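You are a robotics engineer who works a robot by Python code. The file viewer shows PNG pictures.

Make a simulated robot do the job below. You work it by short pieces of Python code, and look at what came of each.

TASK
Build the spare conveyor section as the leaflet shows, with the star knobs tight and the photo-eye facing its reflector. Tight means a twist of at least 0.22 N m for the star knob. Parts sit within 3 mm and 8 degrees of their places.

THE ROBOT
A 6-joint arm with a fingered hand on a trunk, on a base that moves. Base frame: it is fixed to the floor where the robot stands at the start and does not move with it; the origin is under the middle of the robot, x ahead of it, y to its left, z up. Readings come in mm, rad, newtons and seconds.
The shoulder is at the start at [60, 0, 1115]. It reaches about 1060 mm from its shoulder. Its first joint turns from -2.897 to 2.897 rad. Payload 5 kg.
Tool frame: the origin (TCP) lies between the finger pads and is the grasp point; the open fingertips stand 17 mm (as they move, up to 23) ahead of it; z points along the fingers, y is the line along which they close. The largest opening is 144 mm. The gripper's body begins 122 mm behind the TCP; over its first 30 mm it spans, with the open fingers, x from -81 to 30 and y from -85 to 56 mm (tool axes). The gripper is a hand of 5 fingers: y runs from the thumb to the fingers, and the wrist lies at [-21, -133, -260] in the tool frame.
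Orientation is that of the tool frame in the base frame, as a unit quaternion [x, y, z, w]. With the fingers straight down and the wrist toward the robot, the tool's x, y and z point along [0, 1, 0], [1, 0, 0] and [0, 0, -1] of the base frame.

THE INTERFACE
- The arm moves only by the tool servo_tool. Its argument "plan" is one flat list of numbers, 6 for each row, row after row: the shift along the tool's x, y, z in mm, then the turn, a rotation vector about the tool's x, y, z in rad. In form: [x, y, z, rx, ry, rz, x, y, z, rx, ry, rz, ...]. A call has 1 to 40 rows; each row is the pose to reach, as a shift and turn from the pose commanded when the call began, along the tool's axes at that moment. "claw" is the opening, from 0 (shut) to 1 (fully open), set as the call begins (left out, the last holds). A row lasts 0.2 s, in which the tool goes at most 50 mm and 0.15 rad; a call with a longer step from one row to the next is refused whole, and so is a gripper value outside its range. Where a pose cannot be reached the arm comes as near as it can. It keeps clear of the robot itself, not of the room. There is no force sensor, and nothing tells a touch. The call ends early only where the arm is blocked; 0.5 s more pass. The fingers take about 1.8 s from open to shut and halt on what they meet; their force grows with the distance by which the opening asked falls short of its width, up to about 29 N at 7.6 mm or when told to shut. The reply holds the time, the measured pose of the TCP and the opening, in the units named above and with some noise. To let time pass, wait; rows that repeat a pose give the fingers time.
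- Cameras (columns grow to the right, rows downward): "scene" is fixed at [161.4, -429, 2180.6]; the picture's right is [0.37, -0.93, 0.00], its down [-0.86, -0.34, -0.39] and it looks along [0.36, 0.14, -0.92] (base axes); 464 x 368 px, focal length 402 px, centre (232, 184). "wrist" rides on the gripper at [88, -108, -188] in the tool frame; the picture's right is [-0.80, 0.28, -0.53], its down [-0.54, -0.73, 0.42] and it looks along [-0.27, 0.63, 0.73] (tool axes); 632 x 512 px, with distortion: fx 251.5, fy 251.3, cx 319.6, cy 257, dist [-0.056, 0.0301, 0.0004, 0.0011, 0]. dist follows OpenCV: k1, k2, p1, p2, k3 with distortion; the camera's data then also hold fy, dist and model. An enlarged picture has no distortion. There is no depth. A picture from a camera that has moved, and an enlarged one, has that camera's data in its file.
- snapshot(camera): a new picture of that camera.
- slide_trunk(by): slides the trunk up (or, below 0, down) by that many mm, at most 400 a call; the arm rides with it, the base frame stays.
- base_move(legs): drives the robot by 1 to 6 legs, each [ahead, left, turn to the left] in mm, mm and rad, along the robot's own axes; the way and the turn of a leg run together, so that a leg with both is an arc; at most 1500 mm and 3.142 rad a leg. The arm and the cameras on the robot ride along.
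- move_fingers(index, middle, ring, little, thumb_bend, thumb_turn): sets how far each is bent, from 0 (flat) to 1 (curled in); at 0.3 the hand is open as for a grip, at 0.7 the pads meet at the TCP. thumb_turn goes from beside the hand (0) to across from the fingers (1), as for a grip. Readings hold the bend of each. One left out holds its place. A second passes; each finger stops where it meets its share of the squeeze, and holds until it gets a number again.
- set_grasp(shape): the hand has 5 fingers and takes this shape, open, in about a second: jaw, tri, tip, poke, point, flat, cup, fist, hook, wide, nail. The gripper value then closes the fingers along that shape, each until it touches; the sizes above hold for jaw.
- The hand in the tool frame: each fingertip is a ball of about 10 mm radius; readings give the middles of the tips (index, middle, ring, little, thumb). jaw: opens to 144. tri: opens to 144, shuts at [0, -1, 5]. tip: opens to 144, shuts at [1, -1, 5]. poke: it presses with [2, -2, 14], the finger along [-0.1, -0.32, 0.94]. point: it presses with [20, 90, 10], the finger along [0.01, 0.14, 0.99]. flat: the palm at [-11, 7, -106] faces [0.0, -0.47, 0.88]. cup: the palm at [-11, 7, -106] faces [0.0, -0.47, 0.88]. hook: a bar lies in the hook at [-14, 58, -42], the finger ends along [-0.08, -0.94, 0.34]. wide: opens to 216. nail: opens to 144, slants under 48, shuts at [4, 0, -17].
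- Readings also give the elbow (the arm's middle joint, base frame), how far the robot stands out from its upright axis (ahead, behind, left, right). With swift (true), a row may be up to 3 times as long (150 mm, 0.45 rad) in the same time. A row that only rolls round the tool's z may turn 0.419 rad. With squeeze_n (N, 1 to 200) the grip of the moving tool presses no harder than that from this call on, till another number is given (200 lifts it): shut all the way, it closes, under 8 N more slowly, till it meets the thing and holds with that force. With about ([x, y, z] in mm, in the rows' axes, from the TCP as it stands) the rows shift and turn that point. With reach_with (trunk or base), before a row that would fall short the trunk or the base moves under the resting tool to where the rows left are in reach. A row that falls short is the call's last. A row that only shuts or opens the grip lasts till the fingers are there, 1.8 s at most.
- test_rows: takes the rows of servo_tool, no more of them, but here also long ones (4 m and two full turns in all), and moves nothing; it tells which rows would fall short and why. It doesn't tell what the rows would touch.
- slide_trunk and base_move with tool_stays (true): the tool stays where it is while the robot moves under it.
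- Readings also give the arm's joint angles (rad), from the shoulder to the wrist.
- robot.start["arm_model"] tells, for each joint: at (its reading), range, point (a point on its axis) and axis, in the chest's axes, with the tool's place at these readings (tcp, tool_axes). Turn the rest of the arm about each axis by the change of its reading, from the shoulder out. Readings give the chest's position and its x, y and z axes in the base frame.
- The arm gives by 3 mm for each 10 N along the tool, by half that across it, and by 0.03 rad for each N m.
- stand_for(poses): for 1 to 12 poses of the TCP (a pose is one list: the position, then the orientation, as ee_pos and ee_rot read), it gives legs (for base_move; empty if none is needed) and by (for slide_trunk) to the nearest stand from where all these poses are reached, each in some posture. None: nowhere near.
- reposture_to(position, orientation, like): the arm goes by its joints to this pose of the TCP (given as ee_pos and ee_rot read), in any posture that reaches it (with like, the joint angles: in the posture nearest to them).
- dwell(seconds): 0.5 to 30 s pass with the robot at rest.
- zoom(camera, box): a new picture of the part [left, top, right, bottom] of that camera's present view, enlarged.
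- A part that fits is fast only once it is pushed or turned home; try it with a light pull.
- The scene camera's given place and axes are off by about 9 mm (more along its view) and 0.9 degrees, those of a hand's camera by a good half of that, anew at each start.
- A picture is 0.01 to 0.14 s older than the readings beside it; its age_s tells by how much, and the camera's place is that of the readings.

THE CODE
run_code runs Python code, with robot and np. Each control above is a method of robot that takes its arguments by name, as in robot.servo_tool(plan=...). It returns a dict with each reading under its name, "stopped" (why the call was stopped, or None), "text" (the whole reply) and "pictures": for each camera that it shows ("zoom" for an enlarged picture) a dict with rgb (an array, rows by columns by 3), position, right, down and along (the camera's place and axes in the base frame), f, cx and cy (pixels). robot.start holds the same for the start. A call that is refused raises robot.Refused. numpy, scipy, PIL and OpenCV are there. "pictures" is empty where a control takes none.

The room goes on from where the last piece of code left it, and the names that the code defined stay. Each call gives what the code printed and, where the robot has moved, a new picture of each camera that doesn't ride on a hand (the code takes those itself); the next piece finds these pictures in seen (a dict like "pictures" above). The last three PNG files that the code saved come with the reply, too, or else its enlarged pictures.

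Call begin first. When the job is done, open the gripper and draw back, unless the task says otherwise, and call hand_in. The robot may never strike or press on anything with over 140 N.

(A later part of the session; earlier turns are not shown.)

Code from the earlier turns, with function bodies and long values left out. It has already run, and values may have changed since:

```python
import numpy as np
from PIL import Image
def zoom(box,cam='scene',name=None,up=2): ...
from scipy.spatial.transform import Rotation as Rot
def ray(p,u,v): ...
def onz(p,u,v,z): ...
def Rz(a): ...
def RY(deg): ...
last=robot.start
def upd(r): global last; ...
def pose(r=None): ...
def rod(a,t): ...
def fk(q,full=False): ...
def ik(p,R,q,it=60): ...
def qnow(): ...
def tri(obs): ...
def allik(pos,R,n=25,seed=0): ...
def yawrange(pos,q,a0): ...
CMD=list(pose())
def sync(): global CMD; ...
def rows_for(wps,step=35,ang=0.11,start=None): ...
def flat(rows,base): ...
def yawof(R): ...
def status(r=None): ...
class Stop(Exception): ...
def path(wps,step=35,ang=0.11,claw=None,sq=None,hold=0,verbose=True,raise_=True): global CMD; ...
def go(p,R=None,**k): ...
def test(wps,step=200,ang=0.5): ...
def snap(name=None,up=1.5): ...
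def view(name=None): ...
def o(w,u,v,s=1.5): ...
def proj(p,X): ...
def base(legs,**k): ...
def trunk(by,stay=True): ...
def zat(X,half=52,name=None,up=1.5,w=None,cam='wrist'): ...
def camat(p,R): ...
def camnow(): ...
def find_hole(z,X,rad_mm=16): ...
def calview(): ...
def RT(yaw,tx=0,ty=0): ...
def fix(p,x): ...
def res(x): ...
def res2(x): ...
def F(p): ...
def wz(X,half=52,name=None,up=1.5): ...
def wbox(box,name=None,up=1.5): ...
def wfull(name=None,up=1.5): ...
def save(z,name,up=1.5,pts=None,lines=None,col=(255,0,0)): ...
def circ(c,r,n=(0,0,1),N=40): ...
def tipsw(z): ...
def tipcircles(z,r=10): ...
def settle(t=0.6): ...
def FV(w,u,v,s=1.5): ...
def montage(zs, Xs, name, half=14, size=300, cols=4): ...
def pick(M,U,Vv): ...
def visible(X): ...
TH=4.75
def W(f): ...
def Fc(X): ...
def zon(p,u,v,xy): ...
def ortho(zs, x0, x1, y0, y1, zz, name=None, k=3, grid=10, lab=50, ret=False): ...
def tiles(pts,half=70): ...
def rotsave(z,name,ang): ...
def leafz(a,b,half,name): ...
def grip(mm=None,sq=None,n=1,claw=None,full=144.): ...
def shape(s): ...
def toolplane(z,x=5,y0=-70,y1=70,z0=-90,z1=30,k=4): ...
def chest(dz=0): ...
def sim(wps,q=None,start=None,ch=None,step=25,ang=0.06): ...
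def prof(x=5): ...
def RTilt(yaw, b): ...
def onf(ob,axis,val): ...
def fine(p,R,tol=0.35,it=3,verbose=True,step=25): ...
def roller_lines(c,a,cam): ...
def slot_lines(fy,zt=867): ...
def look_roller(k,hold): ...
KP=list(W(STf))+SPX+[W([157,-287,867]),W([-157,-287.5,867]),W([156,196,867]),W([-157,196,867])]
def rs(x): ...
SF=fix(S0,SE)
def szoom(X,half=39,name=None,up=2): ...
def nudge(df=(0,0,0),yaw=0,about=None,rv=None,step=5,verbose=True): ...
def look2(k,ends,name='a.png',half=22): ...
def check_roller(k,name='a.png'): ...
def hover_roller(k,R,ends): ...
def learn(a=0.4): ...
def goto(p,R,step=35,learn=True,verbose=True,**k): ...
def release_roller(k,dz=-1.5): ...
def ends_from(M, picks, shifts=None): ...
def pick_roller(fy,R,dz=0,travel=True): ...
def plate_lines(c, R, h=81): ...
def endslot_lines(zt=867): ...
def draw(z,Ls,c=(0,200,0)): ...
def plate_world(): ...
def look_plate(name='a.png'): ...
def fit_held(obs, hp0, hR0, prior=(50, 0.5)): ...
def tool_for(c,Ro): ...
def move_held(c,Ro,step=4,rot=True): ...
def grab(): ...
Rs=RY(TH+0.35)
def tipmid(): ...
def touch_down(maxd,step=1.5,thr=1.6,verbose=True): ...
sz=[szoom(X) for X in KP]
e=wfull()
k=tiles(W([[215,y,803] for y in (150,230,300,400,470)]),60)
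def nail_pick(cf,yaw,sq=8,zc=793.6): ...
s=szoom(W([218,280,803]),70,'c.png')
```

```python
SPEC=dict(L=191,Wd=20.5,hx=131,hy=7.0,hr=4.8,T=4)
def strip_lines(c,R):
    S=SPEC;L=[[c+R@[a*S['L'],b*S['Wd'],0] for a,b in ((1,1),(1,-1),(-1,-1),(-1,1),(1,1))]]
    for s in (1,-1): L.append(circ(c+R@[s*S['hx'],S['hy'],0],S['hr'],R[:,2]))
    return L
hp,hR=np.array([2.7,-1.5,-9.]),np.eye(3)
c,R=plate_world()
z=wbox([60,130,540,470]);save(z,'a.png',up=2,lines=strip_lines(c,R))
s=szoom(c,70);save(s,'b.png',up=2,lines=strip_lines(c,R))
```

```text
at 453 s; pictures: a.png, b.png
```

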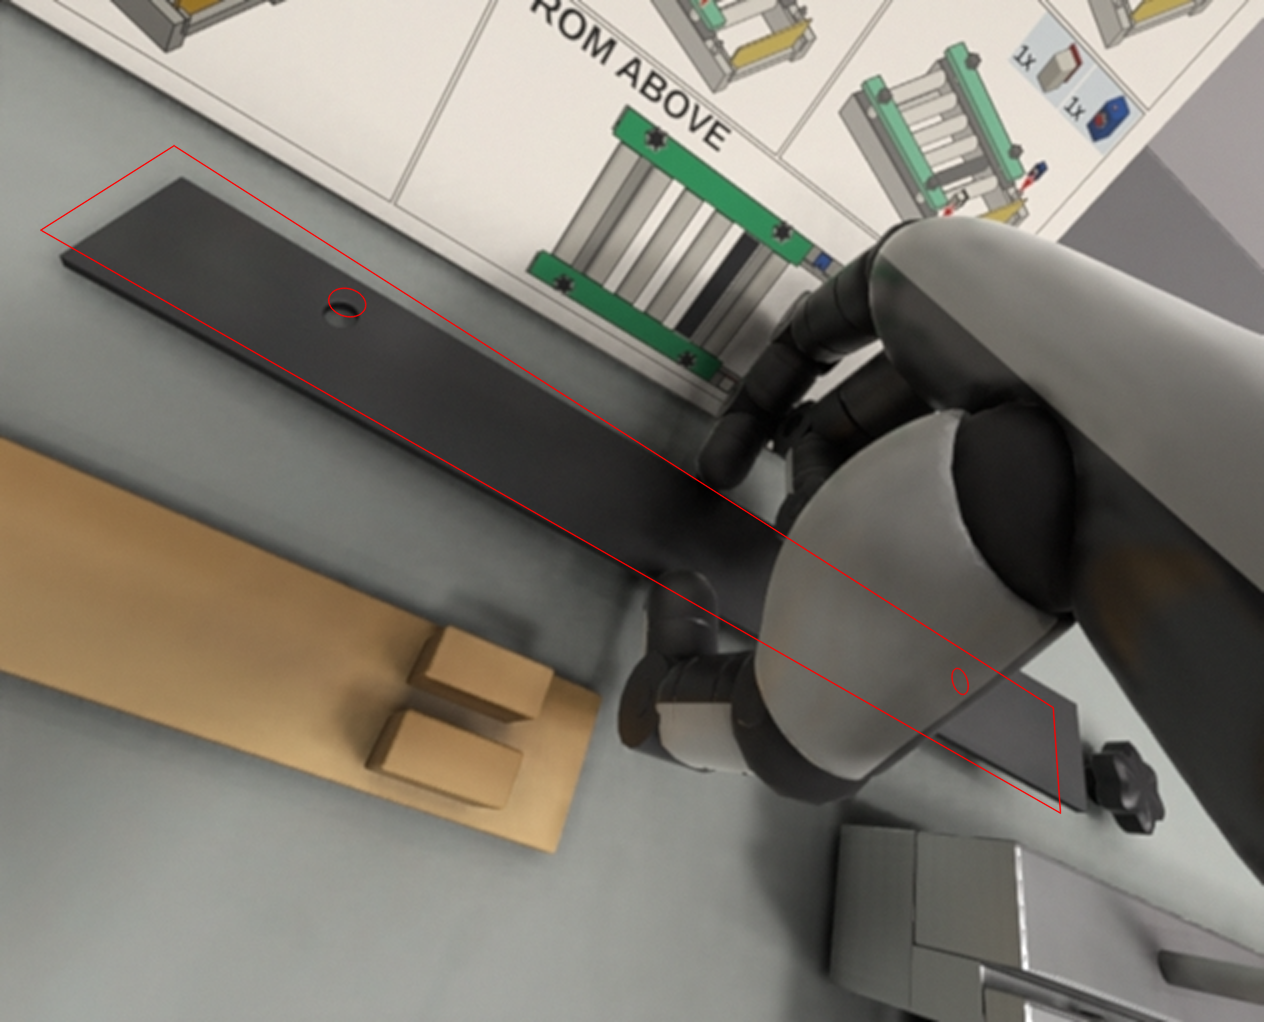

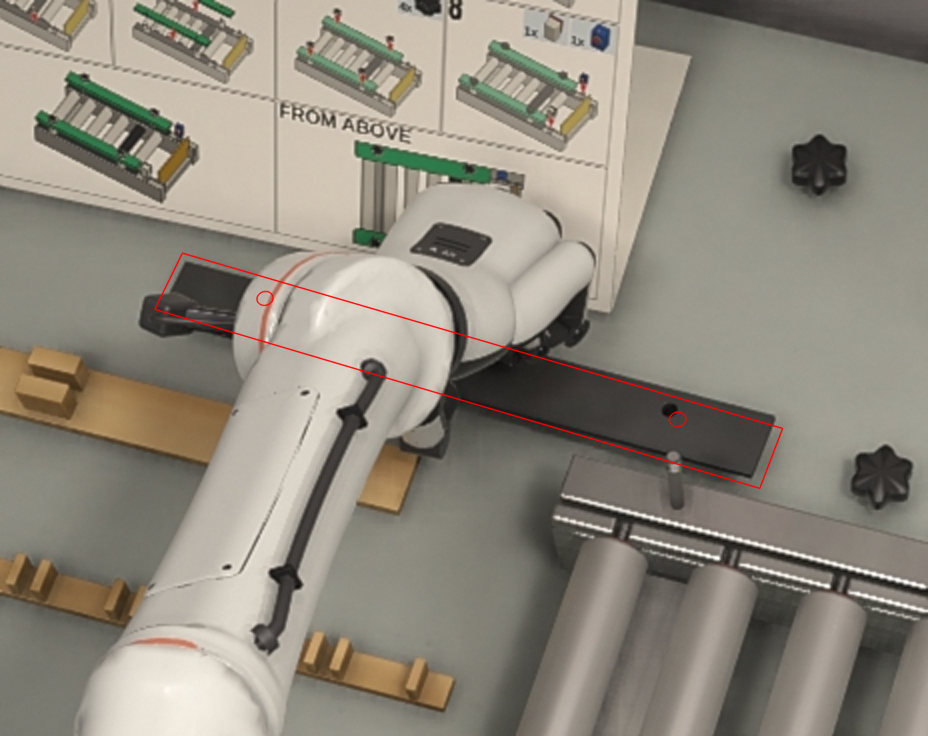

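```python
def P2(z,u,v,s=2): return (z,u/s,v/s)
hp,hR=fit_held([((191,20.5,0),P2(z,181,177)),((191,-20.5,0),P2(z,61,256)),((131,7,0),P2(z,341,314)),((-191,20.5,0),P2(z,1075,704)),((-191,-20.5,0),P2(z,1085,810)),((-131,7,0),P2(s,670,410)),((-191,20.5,0),P2(s,775,415)),((-191,-20.5,0),P2(s,752,474))],hp,hR)
c,R=plate_world();print(Fc(c+R@[191,0,4]),Fc(c+R@[-191,0,4]))
```

```text
res [ 0.22  0.31 -0.13  0.01 -0.46 -0.53  0.23 -1.04  0.24  0.08  0.41 -0.13  0.25  0.47 -0.41  0.79]
held [ 6.5   1.26 -5.45] [ 0.72 -4.96  0.83]
[230.12 481.33 796.46] [207.11 101.5  830.06]
at 453 s; pictures: none, as the robot has not moved
```

```python
go(CMD[0]+[0,0,-17],step=4);settle()
c0=None
grip(47,n=4)
nudge([0,0,3],verbose=False)
z=wbox([60,130,540,470]);s=szoom(W([216,288,804]),70)
p,R=pose();print(Fc(p))
Image.fromarray(np.vstack([ortho([s],170,270,70,500,804,k=3),ortho([z],170,270,70,500,804,k=3)])).save('a.png')
```

```text
t 453.9 p [814.5  27.9 794.9] yaw 2.1 err [ 0.02 -0.35  0.3 ] [ 0.   -0.16 -0.02] w 33.8 q [-0.14  0.64  1.42 -0.42  0.53  0.29] chest z 957.7 
grip w 48.7 tips [[2.7, 33.9, -16.2], [-11.8, -6.0, -66.8], [-34.8, -9.8, -78.9], [-52.3, -11.1, -88.5], [1.2, -35.4, -17.4]] bend [0.66, 0.93, 0.95, 0.96, 0.48, 1.0]
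[217.36 284.4  797.3 ]
at 458 s; pictures: scene, a.png
```

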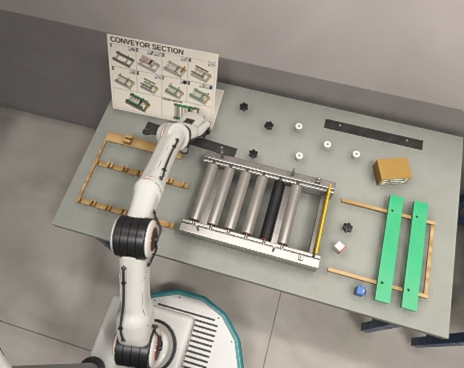

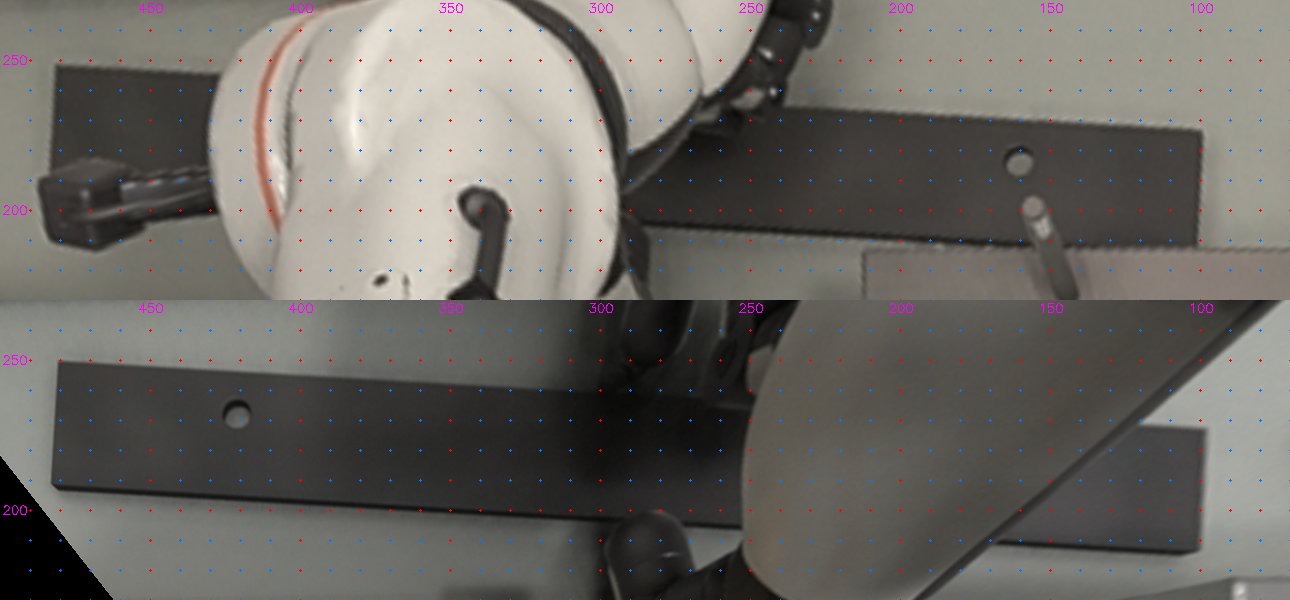

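```python
nudge([0.7,1.6,0],-0.6)
nudge([0,0,-4],step=2)
grip(0,sq=15,n=6);settle()
go(CMD[0]+[0,0,14],step=3.5);settle();print(last['fingertips'][0],last['fingertips'][4])
hp,hR=np.array([4.7,-1.0,-9.]),np.eye(3)
c,R=plate_world()
z=wbox([60,130,540,470]);save(z,'a.png',up=2,lines=strip_lines(c,R))
```

```text
moved [1.14 1.61 0.7 ] [ 0.11  0.4  -0.65] at [218.5  286.01 798.  ] lag [ 0.42 -0.44  0.4 ] w 44.9
moved [-0.77  0.37 -4.3 ] [ 0.15 -0.17 -0.16] at [217.72 286.37 793.7 ] lag [-0.35 -0.07  0.1 ] w 44.9
grip w 34.4 tips [[2.6, 26.7, -16.1], [-11.9, -6.0, -72.7], [-34.9, -8.9, -84.1], [-51.2, -9.6, -91.5], [2.5, -29.1, -18.0]] bend [0.71, 0.96, 0.98, 0.98, 0.48, 1.0]
t 463.9 p [814.9  30.7 806.8] yaw 1.3 err [-0.15  0.8  -0.8 ] [ 0.16  0.16 -0.23] w 31.5 q [-0.14  0.64  1.4  -0.43  0.56  0.29] chest z 957.7 
[3.2, 26.4, -14.9] [2.9, -29.6, -17.7]
at 464 s; pictures: scene, a.png
```

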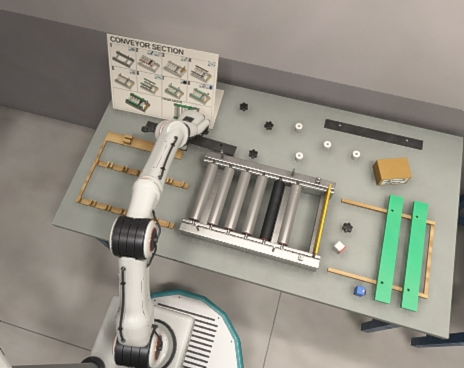

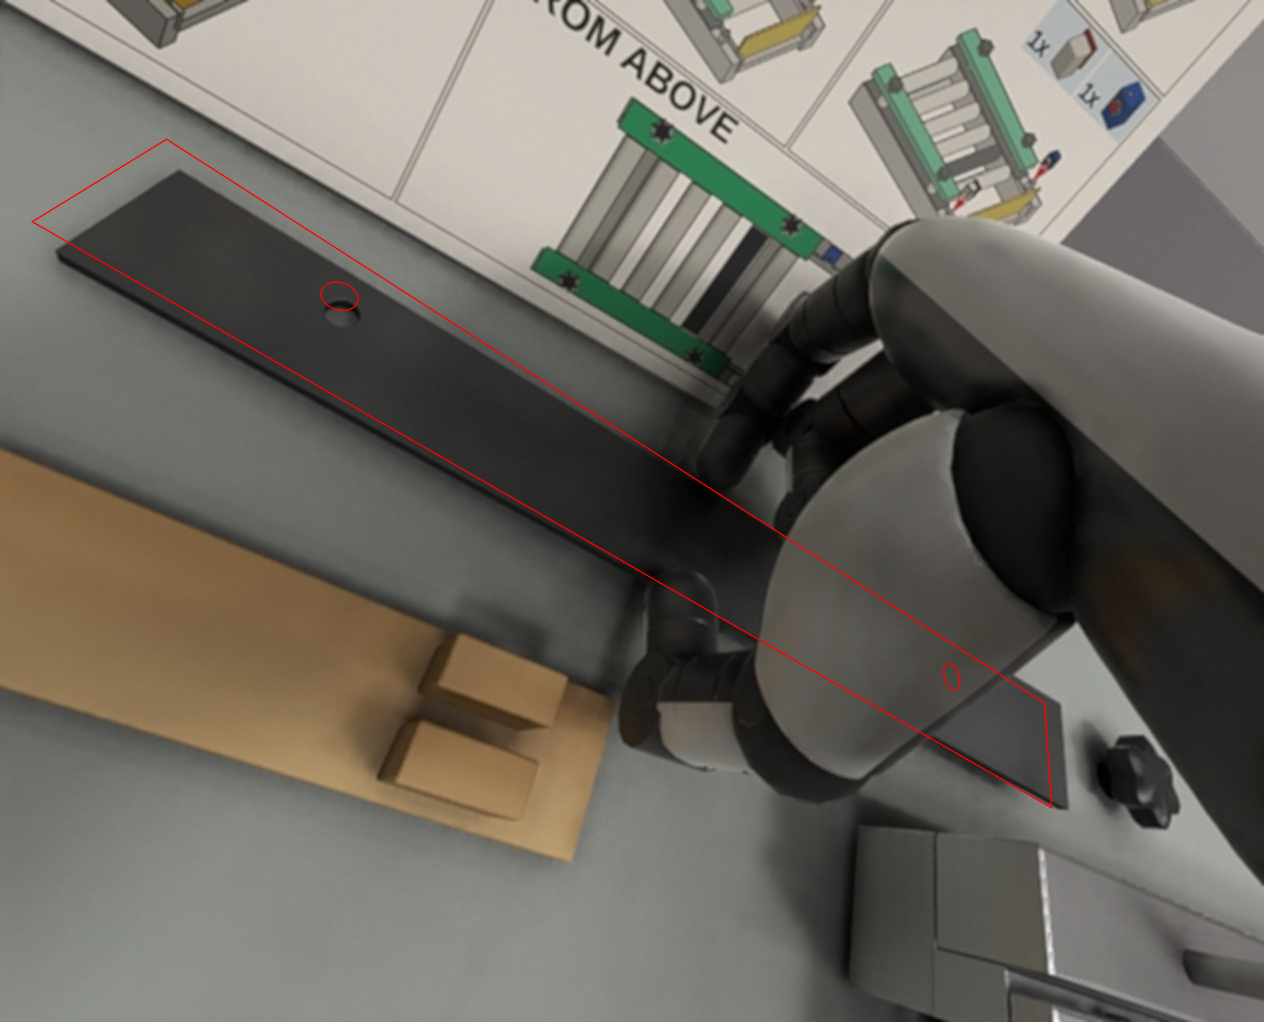

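```python
go(CMD[0]+[0,0,20],step=3.5);settle(1.5);print(last['fingertips'][0],last['fingertips'][4])
c,R=plate_world()
z=wbox([60,130,540,470]);save(z,'a.png',up=2,lines=strip_lines(c,R))
```

```text
t 466.2 p [815.6  30.  826.9] yaw 1.3 err [ 0.55  0.1  -0.7 ] [ 0.16  0.16 -0.23] w 31.6 q [-0.14  0.61  1.39 -0.42  0.61  0.26] chest z 957.7 
[3.2, 26.4, -14.9] [2.9, -29.6, -17.7]
at 468 s; pictures: scene, a.png
```

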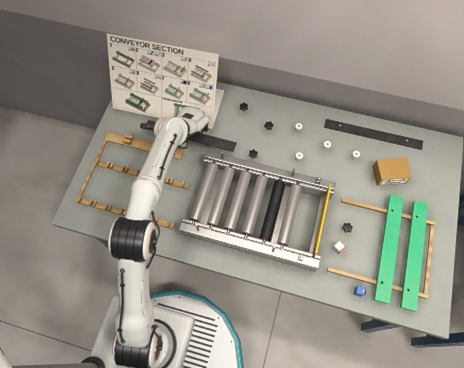

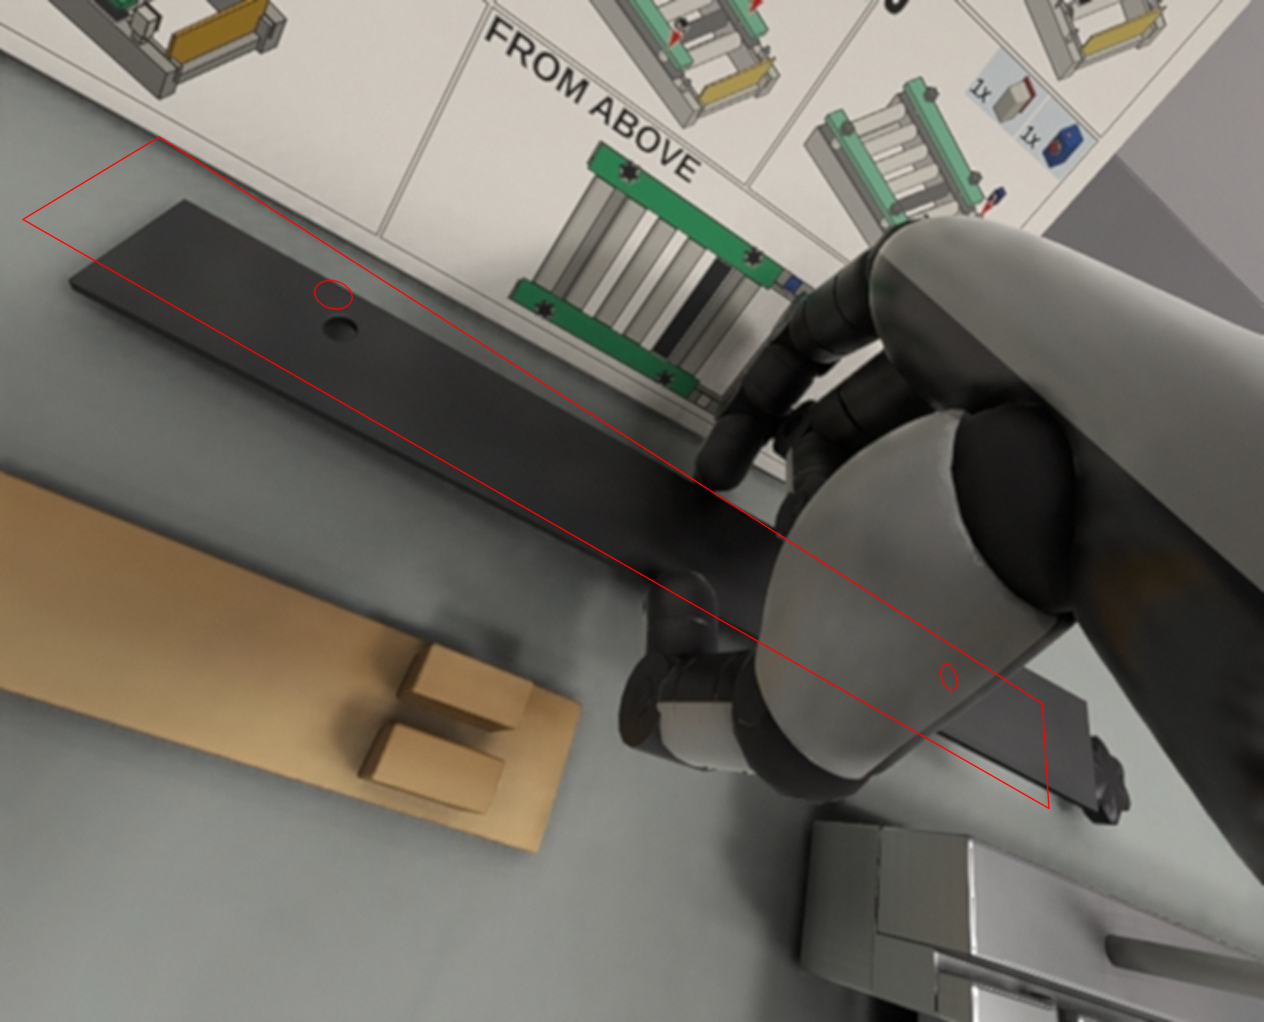

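```python
h1=fit_held([((191,20.5,0),P2(z,184,199)),((191,-20.5,0),P2(z,69,281)),((131,7,0),P2(z,340,329)),((-191,20.5,0),P2(z,1086,702)),((-191,-20.5,0),P2(z,1095,808))],hp,hR)
p,R=pose();c=p+R@h1[0];R=R@h1[1];print(Fc(c+R@[191,0,4]),Fc(c+R@[-191,0,4]))
```

```text
res [ 0.1   0.09 -0.2   0.22  0.23 -0.33 -0.13 -0.71 -0.    0.72]
held [ 2.11  0.81 -5.07] [-0.95 -6.61  0.29]
[231.51 477.42 807.25] [206.5   98.66 850.14]
at 468 s; pictures: none, as the robot has not moved
```

```python
hp,hR=h1
go(CMD[0]+[0,0,10],step=3.5,verbose=False);settle(2)
z0=wbox([60,130,540,470])
Rl=CMD[1]@Rot.from_euler('y',6.6,degrees=True).as_matrix()
go(CMD[0],Rl,ang=0.02);settle(1)
z1=wbox([60,130,540,470]);settle(3);z2=wbox([60,130,540,470])
ims=[]
for q in (z0,z1,z2):
    p,R=q['tool'];ims.append(draw(q,strip_lines(p+R@hp,R@hR),(255,0,0))['rgb'][50:450])
Image.fromarray(np.vstack(ims)).resize((948,1800)).save('a.png')
```

```text
t 472.1 p [815.4  29.4 840.2] yaw 1.5 err [ 0.35 -0.5   2.6 ] [-0.11 -0.09  0.01] w 31.2 q [-0.09  0.59  1.41 -0.17  0.56  0.09] chest z 957.7
at 476 s; pictures: scene, a.png
```

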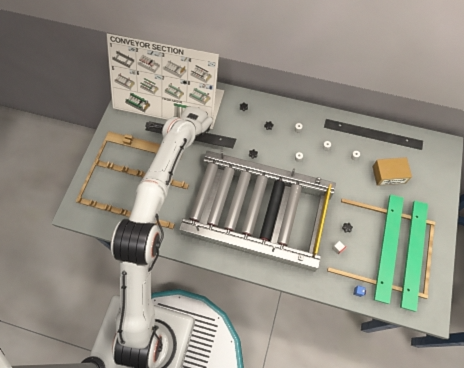

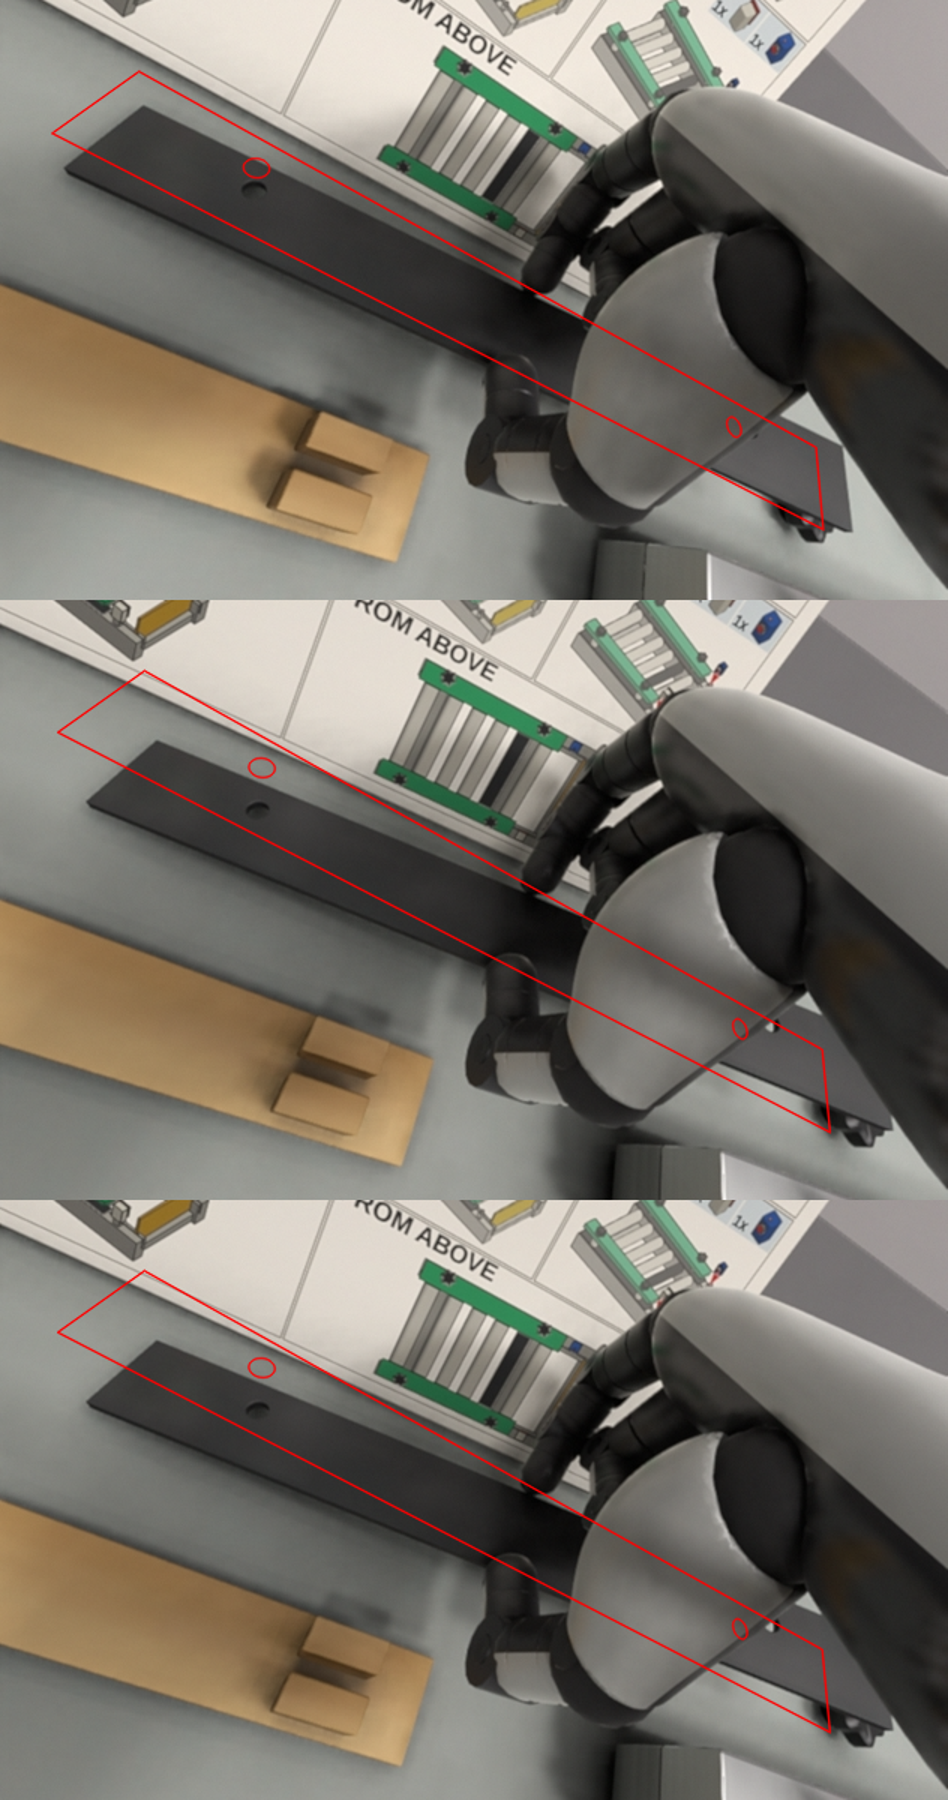

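```python
Rflat=RY(TH-3.3)
p0=CMD[0].copy()
go(np.r_[p0[:2],815],Rflat,step=4,ang=0.02,verbose=False)
go(np.r_[p0[:2],794.5],Rflat,step=3);settle()
grip(47,n=4)
go(CMD[0]+[0,0,12],step=4,verbose=False);go(CMD[0]+[0,0,50],step=15,verbose=False)
grip(36,n=3)
def fingers(**k):
    r=upd(robot.move_fingers(**k));print(k,r['shape'],r['width'],r['bend'],r['fingertips']);return r
for b in (0.8,0.76,0.73,0.70): fingers(little=b,ring=b+0.05)
z=wbox([180,170,480,420],'a.png')
```

```text
t 479.2 p [814.7  30.  797.6] yaw 1.3 err [-0.35  0.1   3.1 ] [ 0.16 -0.16 -0.15] w 31.6 q [-0.14  0.65  1.42 -0.43  0.53  0.31] chest z 957.9 
grip w 45.4 tips [[1.7, 36.2, -15.8], [-11.9, -5.2, -66.5], [-35.0, -9.7, -78.8], [-52.2, -12.3, -87.2], [0.9, -35.8, -18.2]] bend [0.66, 0.93, 0.95, 0.96, 0.48, 1.0]
grip w 34.0 tips [[3.2, 28.1, -15.1], [-11.9, -5.2, -66.5], [-34.7, -9.7, -77.7], [-51.4, -10.9, -88.5], [3.3, -29.7, -17.9]] bend [0.7, 0.93, 0.95, 0.96, 0.48, 1.0]
{'little': 0.8, 'ring': 0.8500000000000001} fingers 42.9 [0.7, 0.93, 0.92, 0.92, 0.48, 1.0] [[3.2, 28.1, -15.1], [-11.9, -5.2, -66.5], [-35.8, -15.2, -71.5], [-51.2, -12.4, -78.4], [3.3, -29.7, -17.9]]
{'little': 0.76, 'ring': 0.81} fingers 42.9 [0.7, 0.93, 0.88, 0.88, 0.48, 1.0] [[3.2, 28.1, -15.1], [-11.9, -5.2, -66.5], [-34.9, -16.7, -57.4], [-50.2, -13.6, -68.0], [3.3, -29.7, -17.9]]
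{'little': 0.73, 'ring': 0.78} fingers 42.9 [0.7, 0.93, 0.84, 0.85, 0.48, 1.0] [[3.2, 28.1, -15.1], [-11.9, -5.2, -66.5], [-35.3, -15.8, -46.1], [-49.7, -12.1, -57.0], [3.3, -29.7, -17.9]]
{'little': 0.7, 'ring': 0.75} fingers 42.9 [0.7, 0.93, 0.81, 0.81, 0.48, 1.0] [[3.2, 28.1, -15.1], [-11.9, -5.2, -66.5], [-35.1, -13.3, -31.4], [-51.4, -7.8, -46.9], [3.3, -29.7, -17.9]]
at 491 s; pictures: scene, a.png
```

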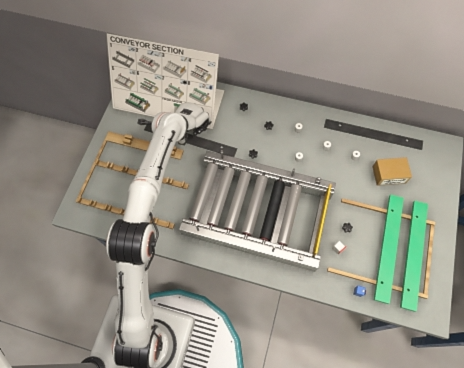

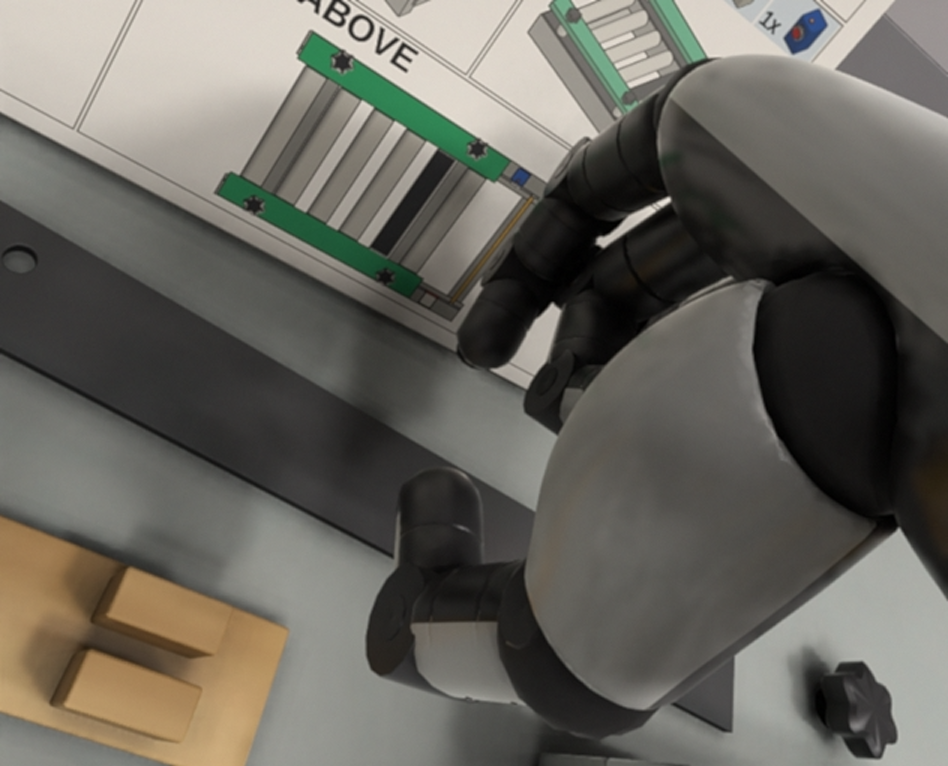

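```python
settle(2);print(last['bend'],last['fingertips'])
for i in range(3): fingers(little=0.72,ring=0.78)
settle(1);print(last['bend'],last['fingertips'])
```

```text
[0.7, 0.93, 0.76, 0.77, 0.48, 1.0] [[3.2, 28.1, -15.1], [-11.9, -5.2, -66.5], [-36.8, -5.9, -15.5], [-54.1, -3.1, -33.3], [3.3, -29.7, -17.9]]
{'little': 0.72, 'ring': 0.78} fingers 42.9 [0.7, 0.93, 0.78, 0.74, 0.48, 1.0] [[3.2, 28.1, -15.1], [-11.9, -5.2, -66.5], [-35.9, -13.3, -21.4], [-55.8, 2.4, -24.5], [3.3, -29.7, -17.9]]
{'little': 0.72, 'ring': 0.78} fingers 42.9 [0.7, 0.93, 0.78, 0.72, 0.48, 1.0] [[3.2, 28.1, -15.1], [-11.9, -5.2, -66.5], [-35.9, -13.3, -21.4], [-57.2, 7.4, -20.6], [3.3, -29.7, -17.9]]
{'little': 0.72, 'ring': 0.78} fingers 42.9 [0.7, 0.93, 0.78, 0.72, 0.48, 1.0] [[3.2, 28.1, -15.1], [-11.9, -5.2, -66.5], [-35.9, -13.3, -21.4], [-57.2, 7.4, -20.6], [3.3, -29.7, -17.9]]
[0.7, 0.93, 0.78, 0.72, 0.48, 1.0] [[3.2, 28.1, -15.1], [-11.9, -5.2, -66.5], [-35.9, -13.3, -21.4], [-57.2, 7.4, -20.6], [3.3, -29.7, -17.9]]
at 497 s; pictures: scene
```

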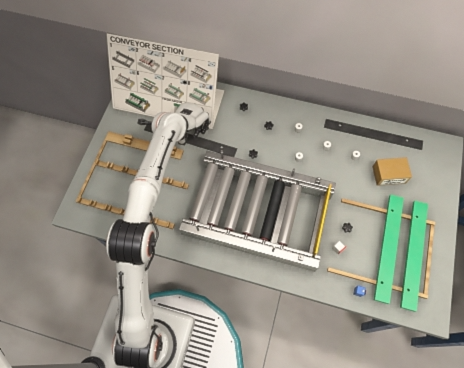

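```python
shape('nail') if False else None
grip(47,n=4);print(last['shape'])
z=wbox([60,130,540,470]);s=szoom(W([216,288,804]),70)
Image.fromarray(np.vstack([ortho([s],170,270,70,500,804,k=3),ortho([z],170,270,70,500,804,k=3)])).save('a.png');print(Fc(pose()[0]))
```

```text
grip w 44.0 tips [[2.2, 33.0, -16.0], [-11.9, -5.2, -66.5], [-35.4, -9.8, -78.6], [-51.5, -11.6, -88.4], [1.8, -34.7, -17.6]] bend [0.67, 0.93, 0.95, 0.96, 0.48, 1.0]
nail
[218.08 287.05 855.7 ]
at 498 s; pictures: scene, a.png
```

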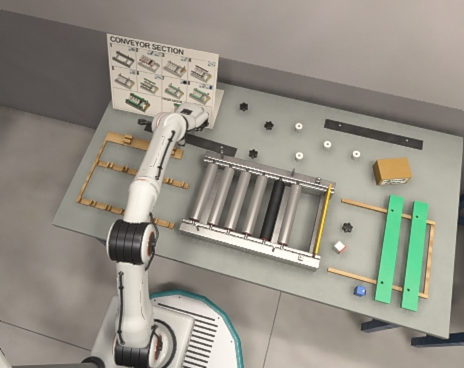

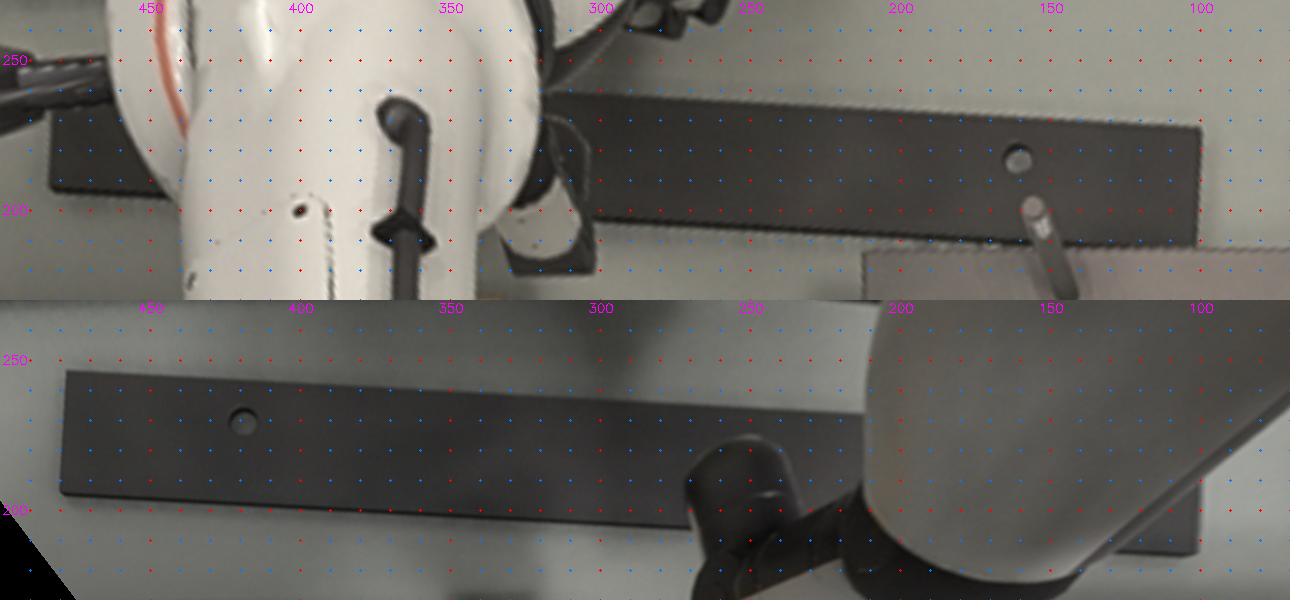

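```python
nail_pick((215.6,280.5),TH-3.1,sq=12)
def little_down(b=0.715):
    for i in range(10):
        r=upd(robot.move_fingers(little=b))
        if abs(r['bend'][3]-b)<0.012: break
    settle(1); print(i,last['bend'],last['fingertips'])
little_down()
go(CMD[0]+[0,0,20],step=3.5);settle(1);print(last['fingertips'])
hp,hR=np.array([13,-0.5,-8.]),np.eye(3)
c,R=plate_world()
z=wbox([60,130,540,470]);save(z,'a.png',up=2,lines=strip_lines(c,R))
```

```text
at [217.75 275.84 840.5 ] err [ 1.1 -1.9  0.5] rot [ 0.16 -0.01 -0.19] w 43.8 q [-0.13  0.59  1.39 -0.4   0.62  0.22]
at [216.26 278.47 802.  ] err [-0.39  0.73 -1.  ] rot [ 0.16 -0.01 -0.19] w 43.8 q [-0.13  0.63  1.43 -0.41  0.54  0.28]
t 503.1 p [814.   22.5 794.5] yaw 1.8 err [-0.35  1.39  0.9 ] [ 0.08 -0.08  0.13] w 44.7 q [-0.13  0.64  1.43 -0.41  0.52  0.29] chest z 957.7 
grip w 34.7 tips [[2.8, 27.5, -17.4], [-12.1, -5.5, -74.3], [-35.8, -9.3, -84.6], [-52.1, -9.5, -93.3], [2.7, -29.0, -18.3]] bend [0.71, 0.96, 0.98, 0.99, 0.48, 1.0]
9 [0.71, 0.96, 0.98, 0.8, 0.48, 1.0] [[2.8, 27.5, -17.4], [-12.1, -5.5, -74.3], [-35.8, -9.3, -84.6], [-50.7, -8.1, -44.5], [2.7, -29.0, -18.3]]
t 517.7 p [815.5  23.2 813. ] yaw 1.8 err [ 1.15  2.09 -0.6 ] [0.   0.   0.13] w 34.0 q [-0.13  0.62  1.41 -0.4   0.56  0.25] chest z 957.7 
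[[2.9, 23.2, -16.4], [-12.2, -4.3, -75.4], [-35.8, -9.3, -84.6], [-54.1, -2.9, -32.3], [3.0, -25.8, -18.6]]
at 519 s; pictures: scene, a.png
```

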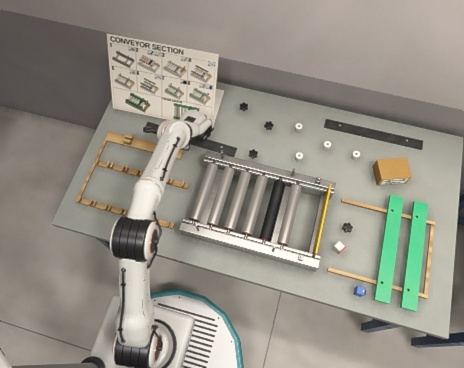

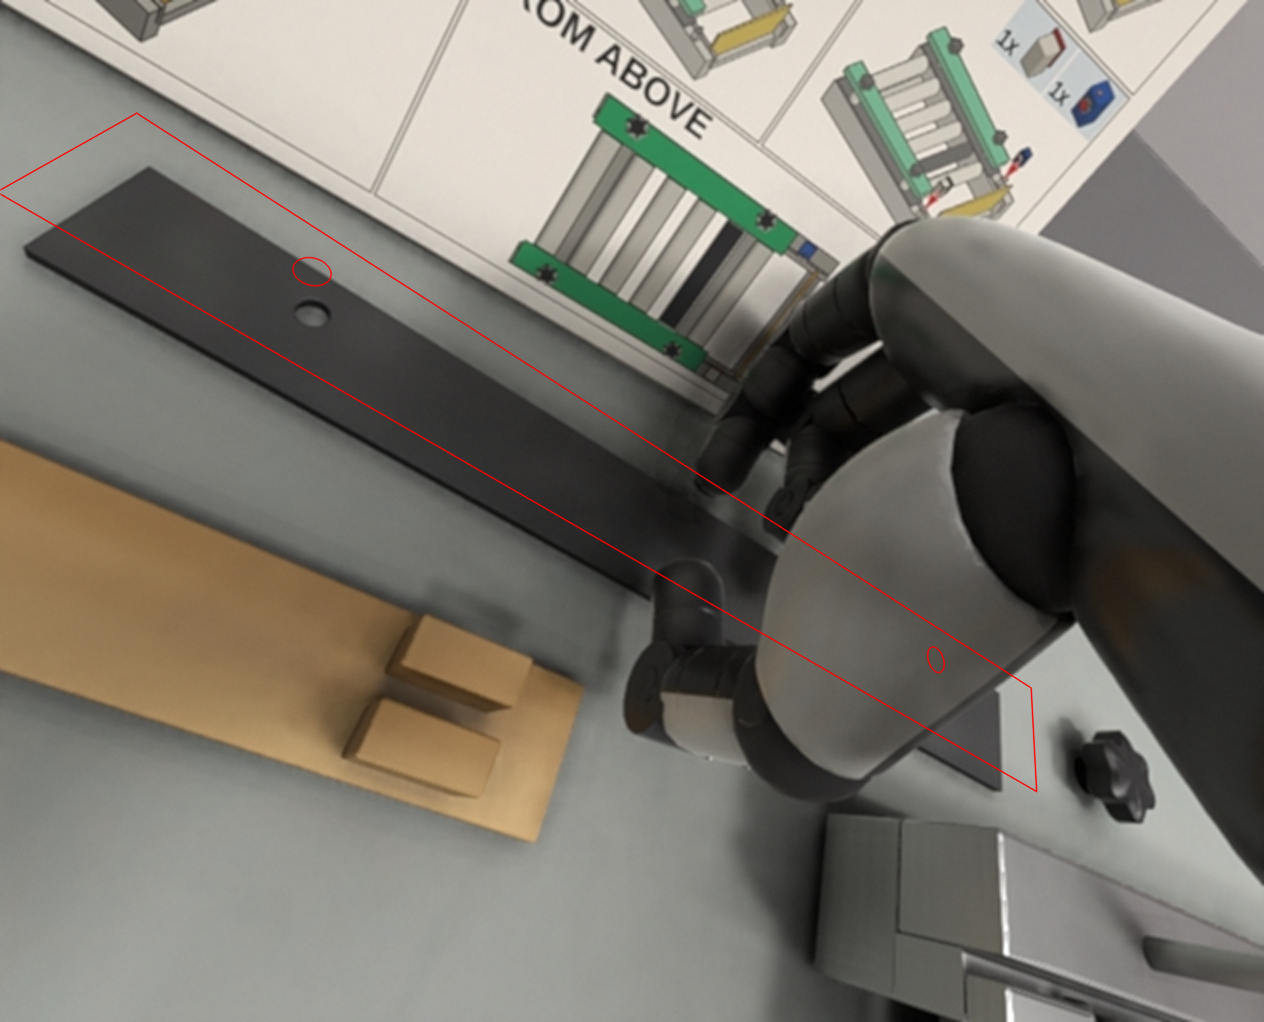

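```python
grip(47,n=4)
def nail_pick(cf,yaw,sq=8,zc=793.0,lift=10,hover=True):
    R=RY(yaw); p=W([cf[0],cf[1],0])-R@[2.7,-1.2,0]
    if hover: goto(p+[0,0,840],R,step=20)
    goto(p+[0,0,803],R,step=8)
    go(p+[0,0,zc],R,step=3,verbose=False);status()
    grip(0,sq=sq,n=3)
    go(CMD[0]+[0,0,lift],step=5,verbose=False);print(last['fingertips'])
nail_pick((215.6,280.5),TH-3.1,sq=8,zc=792.3,lift=14,hover=False)
z=wbox([60,130,540,470]);c,R=plate_world();save(z,'b.png',up=1.5,lines=strip_lines(c,R))
for i in range(14):
    r=upd(robot.move_fingers(little=0.715));t=r['fingertips'];print(r['bend'][3],t[0],t[4],t[3])
    if r['bend'][3]<0.725 or t[0][1]-t[4][1]<52: break
z=wbox([60,130,540,470]);c,R=plate_world();save(z,'a.png',up=1.5,lines=strip_lines(c,R))
```

```text
grip w 44.2 tips [[2.2, 32.9, -16.3], [-12.3, -5.2, -66.7], [-34.8, -10.5, -78.6], [-52.1, -12.2, -87.0], [2.4, -34.7, -17.9]] bend [0.67, 0.93, 0.95, 0.96, 0.48, 1.0]
at [216.8  277.72 802.7 ] err [ 0.15 -0.02 -0.3 ] rot [0.   0.   0.13] w 44.2 q [-0.13  0.63  1.42 -0.41  0.54  0.26]
t 522.2 p [815.2  21.4 794.3] yaw 1.8 err [0.85 0.29 2.  ] [ 0.08 -0.08  0.13] w 44.7 q [-0.13  0.64  1.43 -0.41  0.52  0.28] chest z 957.8 
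grip w 34.8 tips [[2.9, 26.1, -17.0], [-12.0, -5.0, -76.0], [-35.2, -9.1, -86.8], [-52.0, -10.1, -94.9], [2.0, -29.4, -18.0]] bend [0.71, 0.97, 0.99, 1.0, 0.48, 1.0]
[[2.3, 27.0, -16.5], [-12.1, -2.5, -81.5], [-35.1, -6.9, -92.3], [-52.1, -8.0, -98.9], [3.5, -29.2, -17.2]]
1.0 [2.3, 27.0, -16.5] [3.5, -29.2, -17.2] [-51.6, -8.5, -95.5]
0.98 [2.3, 27.0, -16.5] [3.5, -29.2, -17.2] [-52.2, -9.2, -91.3]
0.95 [2.3, 27.0, -16.5] [3.5, -29.2, -17.2] [-52.2, -8.8, -85.5]
0.93 [2.3, 27.0, -16.5] [3.5, -29.2, -17.2] [-52.2, -9.4, -81.2]
0.91 [2.3, 27.0, -16.5] [3.5, -29.2, -17.2] [-53.5, -7.0, -78.0]
0.9 [2.3, 27.0, -16.5] [3.5, -29.2, -17.2] [-53.6, -8.2, -75.1]
0.9 [2.3, 27.0, -16.5] [3.5, -29.2, -17.2] [-52.7, -8.5, -74.3]
0.89 [2.3, 27.0, -16.5] [3.5, -29.2, -17.2] [-53.7, -9.4, -72.9]
0.89 [2.3, 27.0, -16.5] [3.5, -29.2, -17.2] [-53.6, -8.7, -72.0]
0.88 [2.3, 27.0, -16.5] [3.5, -29.2, -17.2] [-52.3, -9.4, -71.3]
0.88 [2.3, 27.0, -16.5] [3.5, -29.2, -17.2] [-52.7, -9.7, -67.9]
0.87 [2.3, 27.0, -16.5] [3.5, -29.2, -17.2] [-51.9, -9.9, -66.6]
0.86 [2.3, 27.0, -16.5] [3.5, -29.2, -17.2] [-51.7, -9.8, -63.1]
0.85 [2.3, 27.0, -16.5] [3.5, -29.2, -17.2] [-51.7, -10.7, -59.7]
at 538 s; pictures: scene, b.png, a.png
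```

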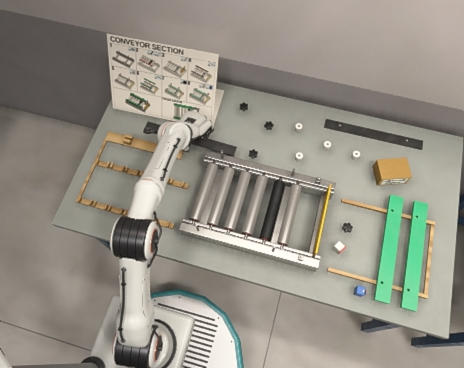

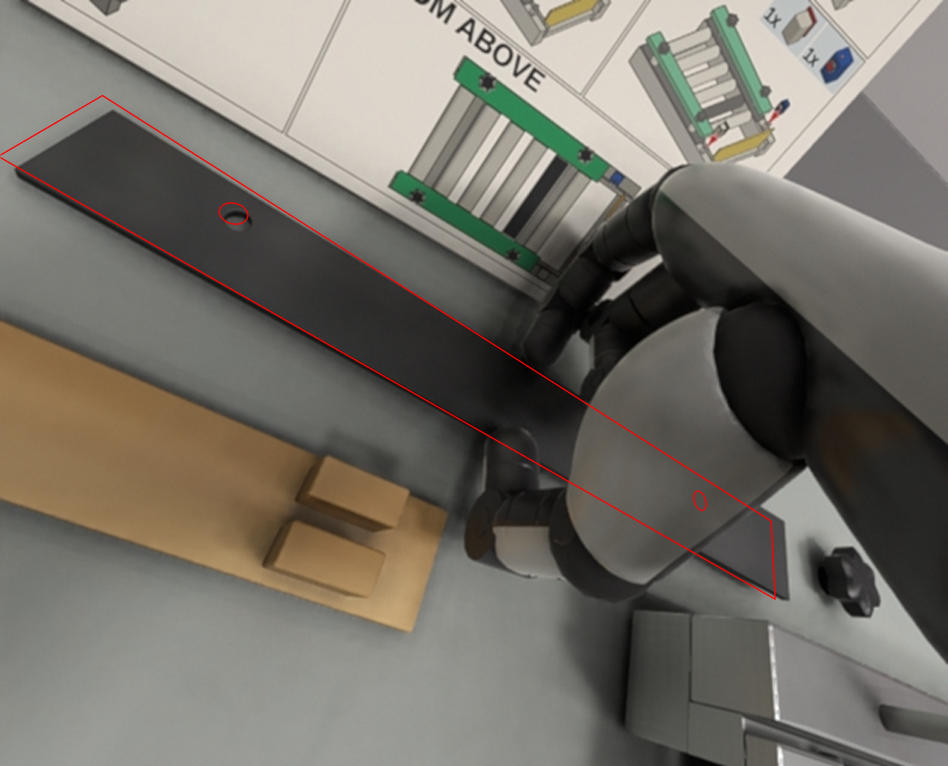

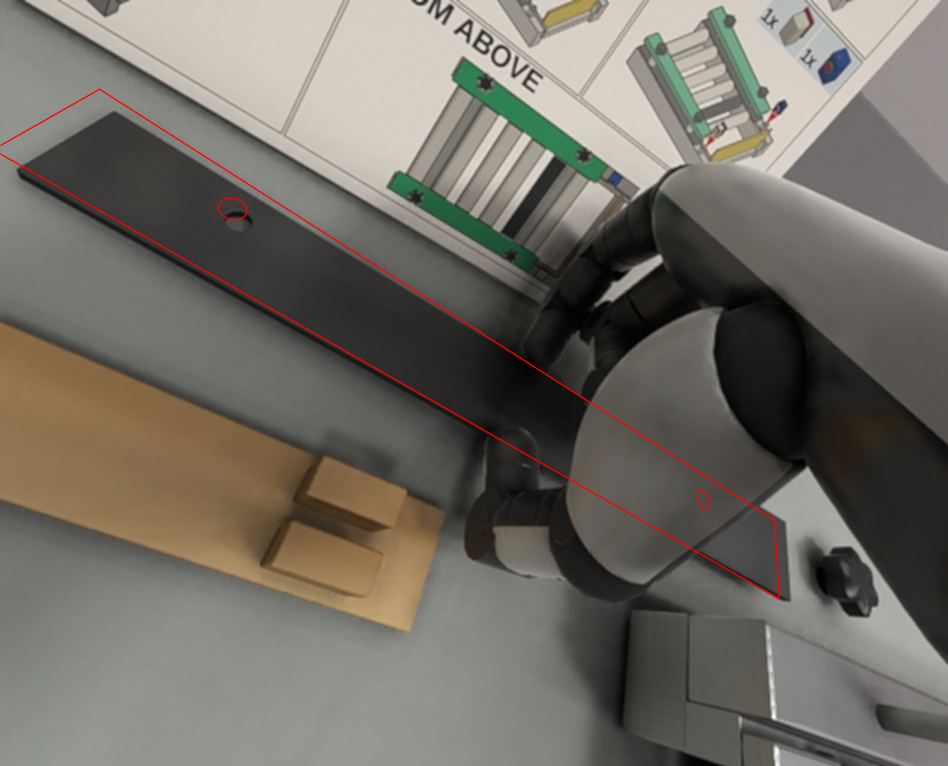

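```python
for i in range(12):
    r=settle(2);t=r['fingertips'];print(r['bend'][3],t[0],t[4],t[3])
    if r['bend'][3]<0.72 or t[0][1]-t[4][1]<52: break
z=wbox([60,130,540,470]);c,R=plate_world();save(z,'a.png',up=2,lines=strip_lines(c,R))
```

```text
0.85 [2.3, 27.0, -16.5] [3.5, -29.2, -17.2] [-51.5, -11.4, -59.1]
0.85 [2.3, 27.0, -16.5] [3.5, -29.2, -17.2] [-51.5, -11.4, -59.1]
0.85 [2.3, 27.0, -16.5] [3.5, -29.2, -17.2] [-51.5, -11.4, -59.1]
0.85 [2.3, 27.0, -16.5] [3.5, -29.2, -17.2] [-51.5, -11.4, -59.1]
0.85 [2.3, 27.0, -16.5] [3.5, -29.2, -17.2] [-51.5, -11.4, -59.1]
0.85 [2.3, 27.0, -16.5] [3.5, -29.2, -17.2] [-51.5, -11.4, -59.1]
0.85 [2.3, 27.0, -16.5] [3.5, -29.2, -17.2] [-51.5, -11.4, -59.1]
0.85 [2.3, 27.0, -16.5] [3.5, -29.2, -17.2] [-51.5, -11.4, -59.1]
0.85 [2.3, 27.0, -16.5] [3.5, -29.2, -17.2] [-51.5, -11.4, -59.1]
0.85 [2.3, 27.0, -16.5] [3.5, -29.2, -17.2] [-51.5, -11.4, -59.1]
0.85 [2.3, 27.0, -16.5] [3.5, -29.2, -17.2] [-51.5, -11.4, -59.1]
0.85 [2.3, 27.0, -16.5] [3.5, -29.2, -17.2] [-51.5, -11.4, -59.1]
at 562 s; pictures: scene, a.png
```

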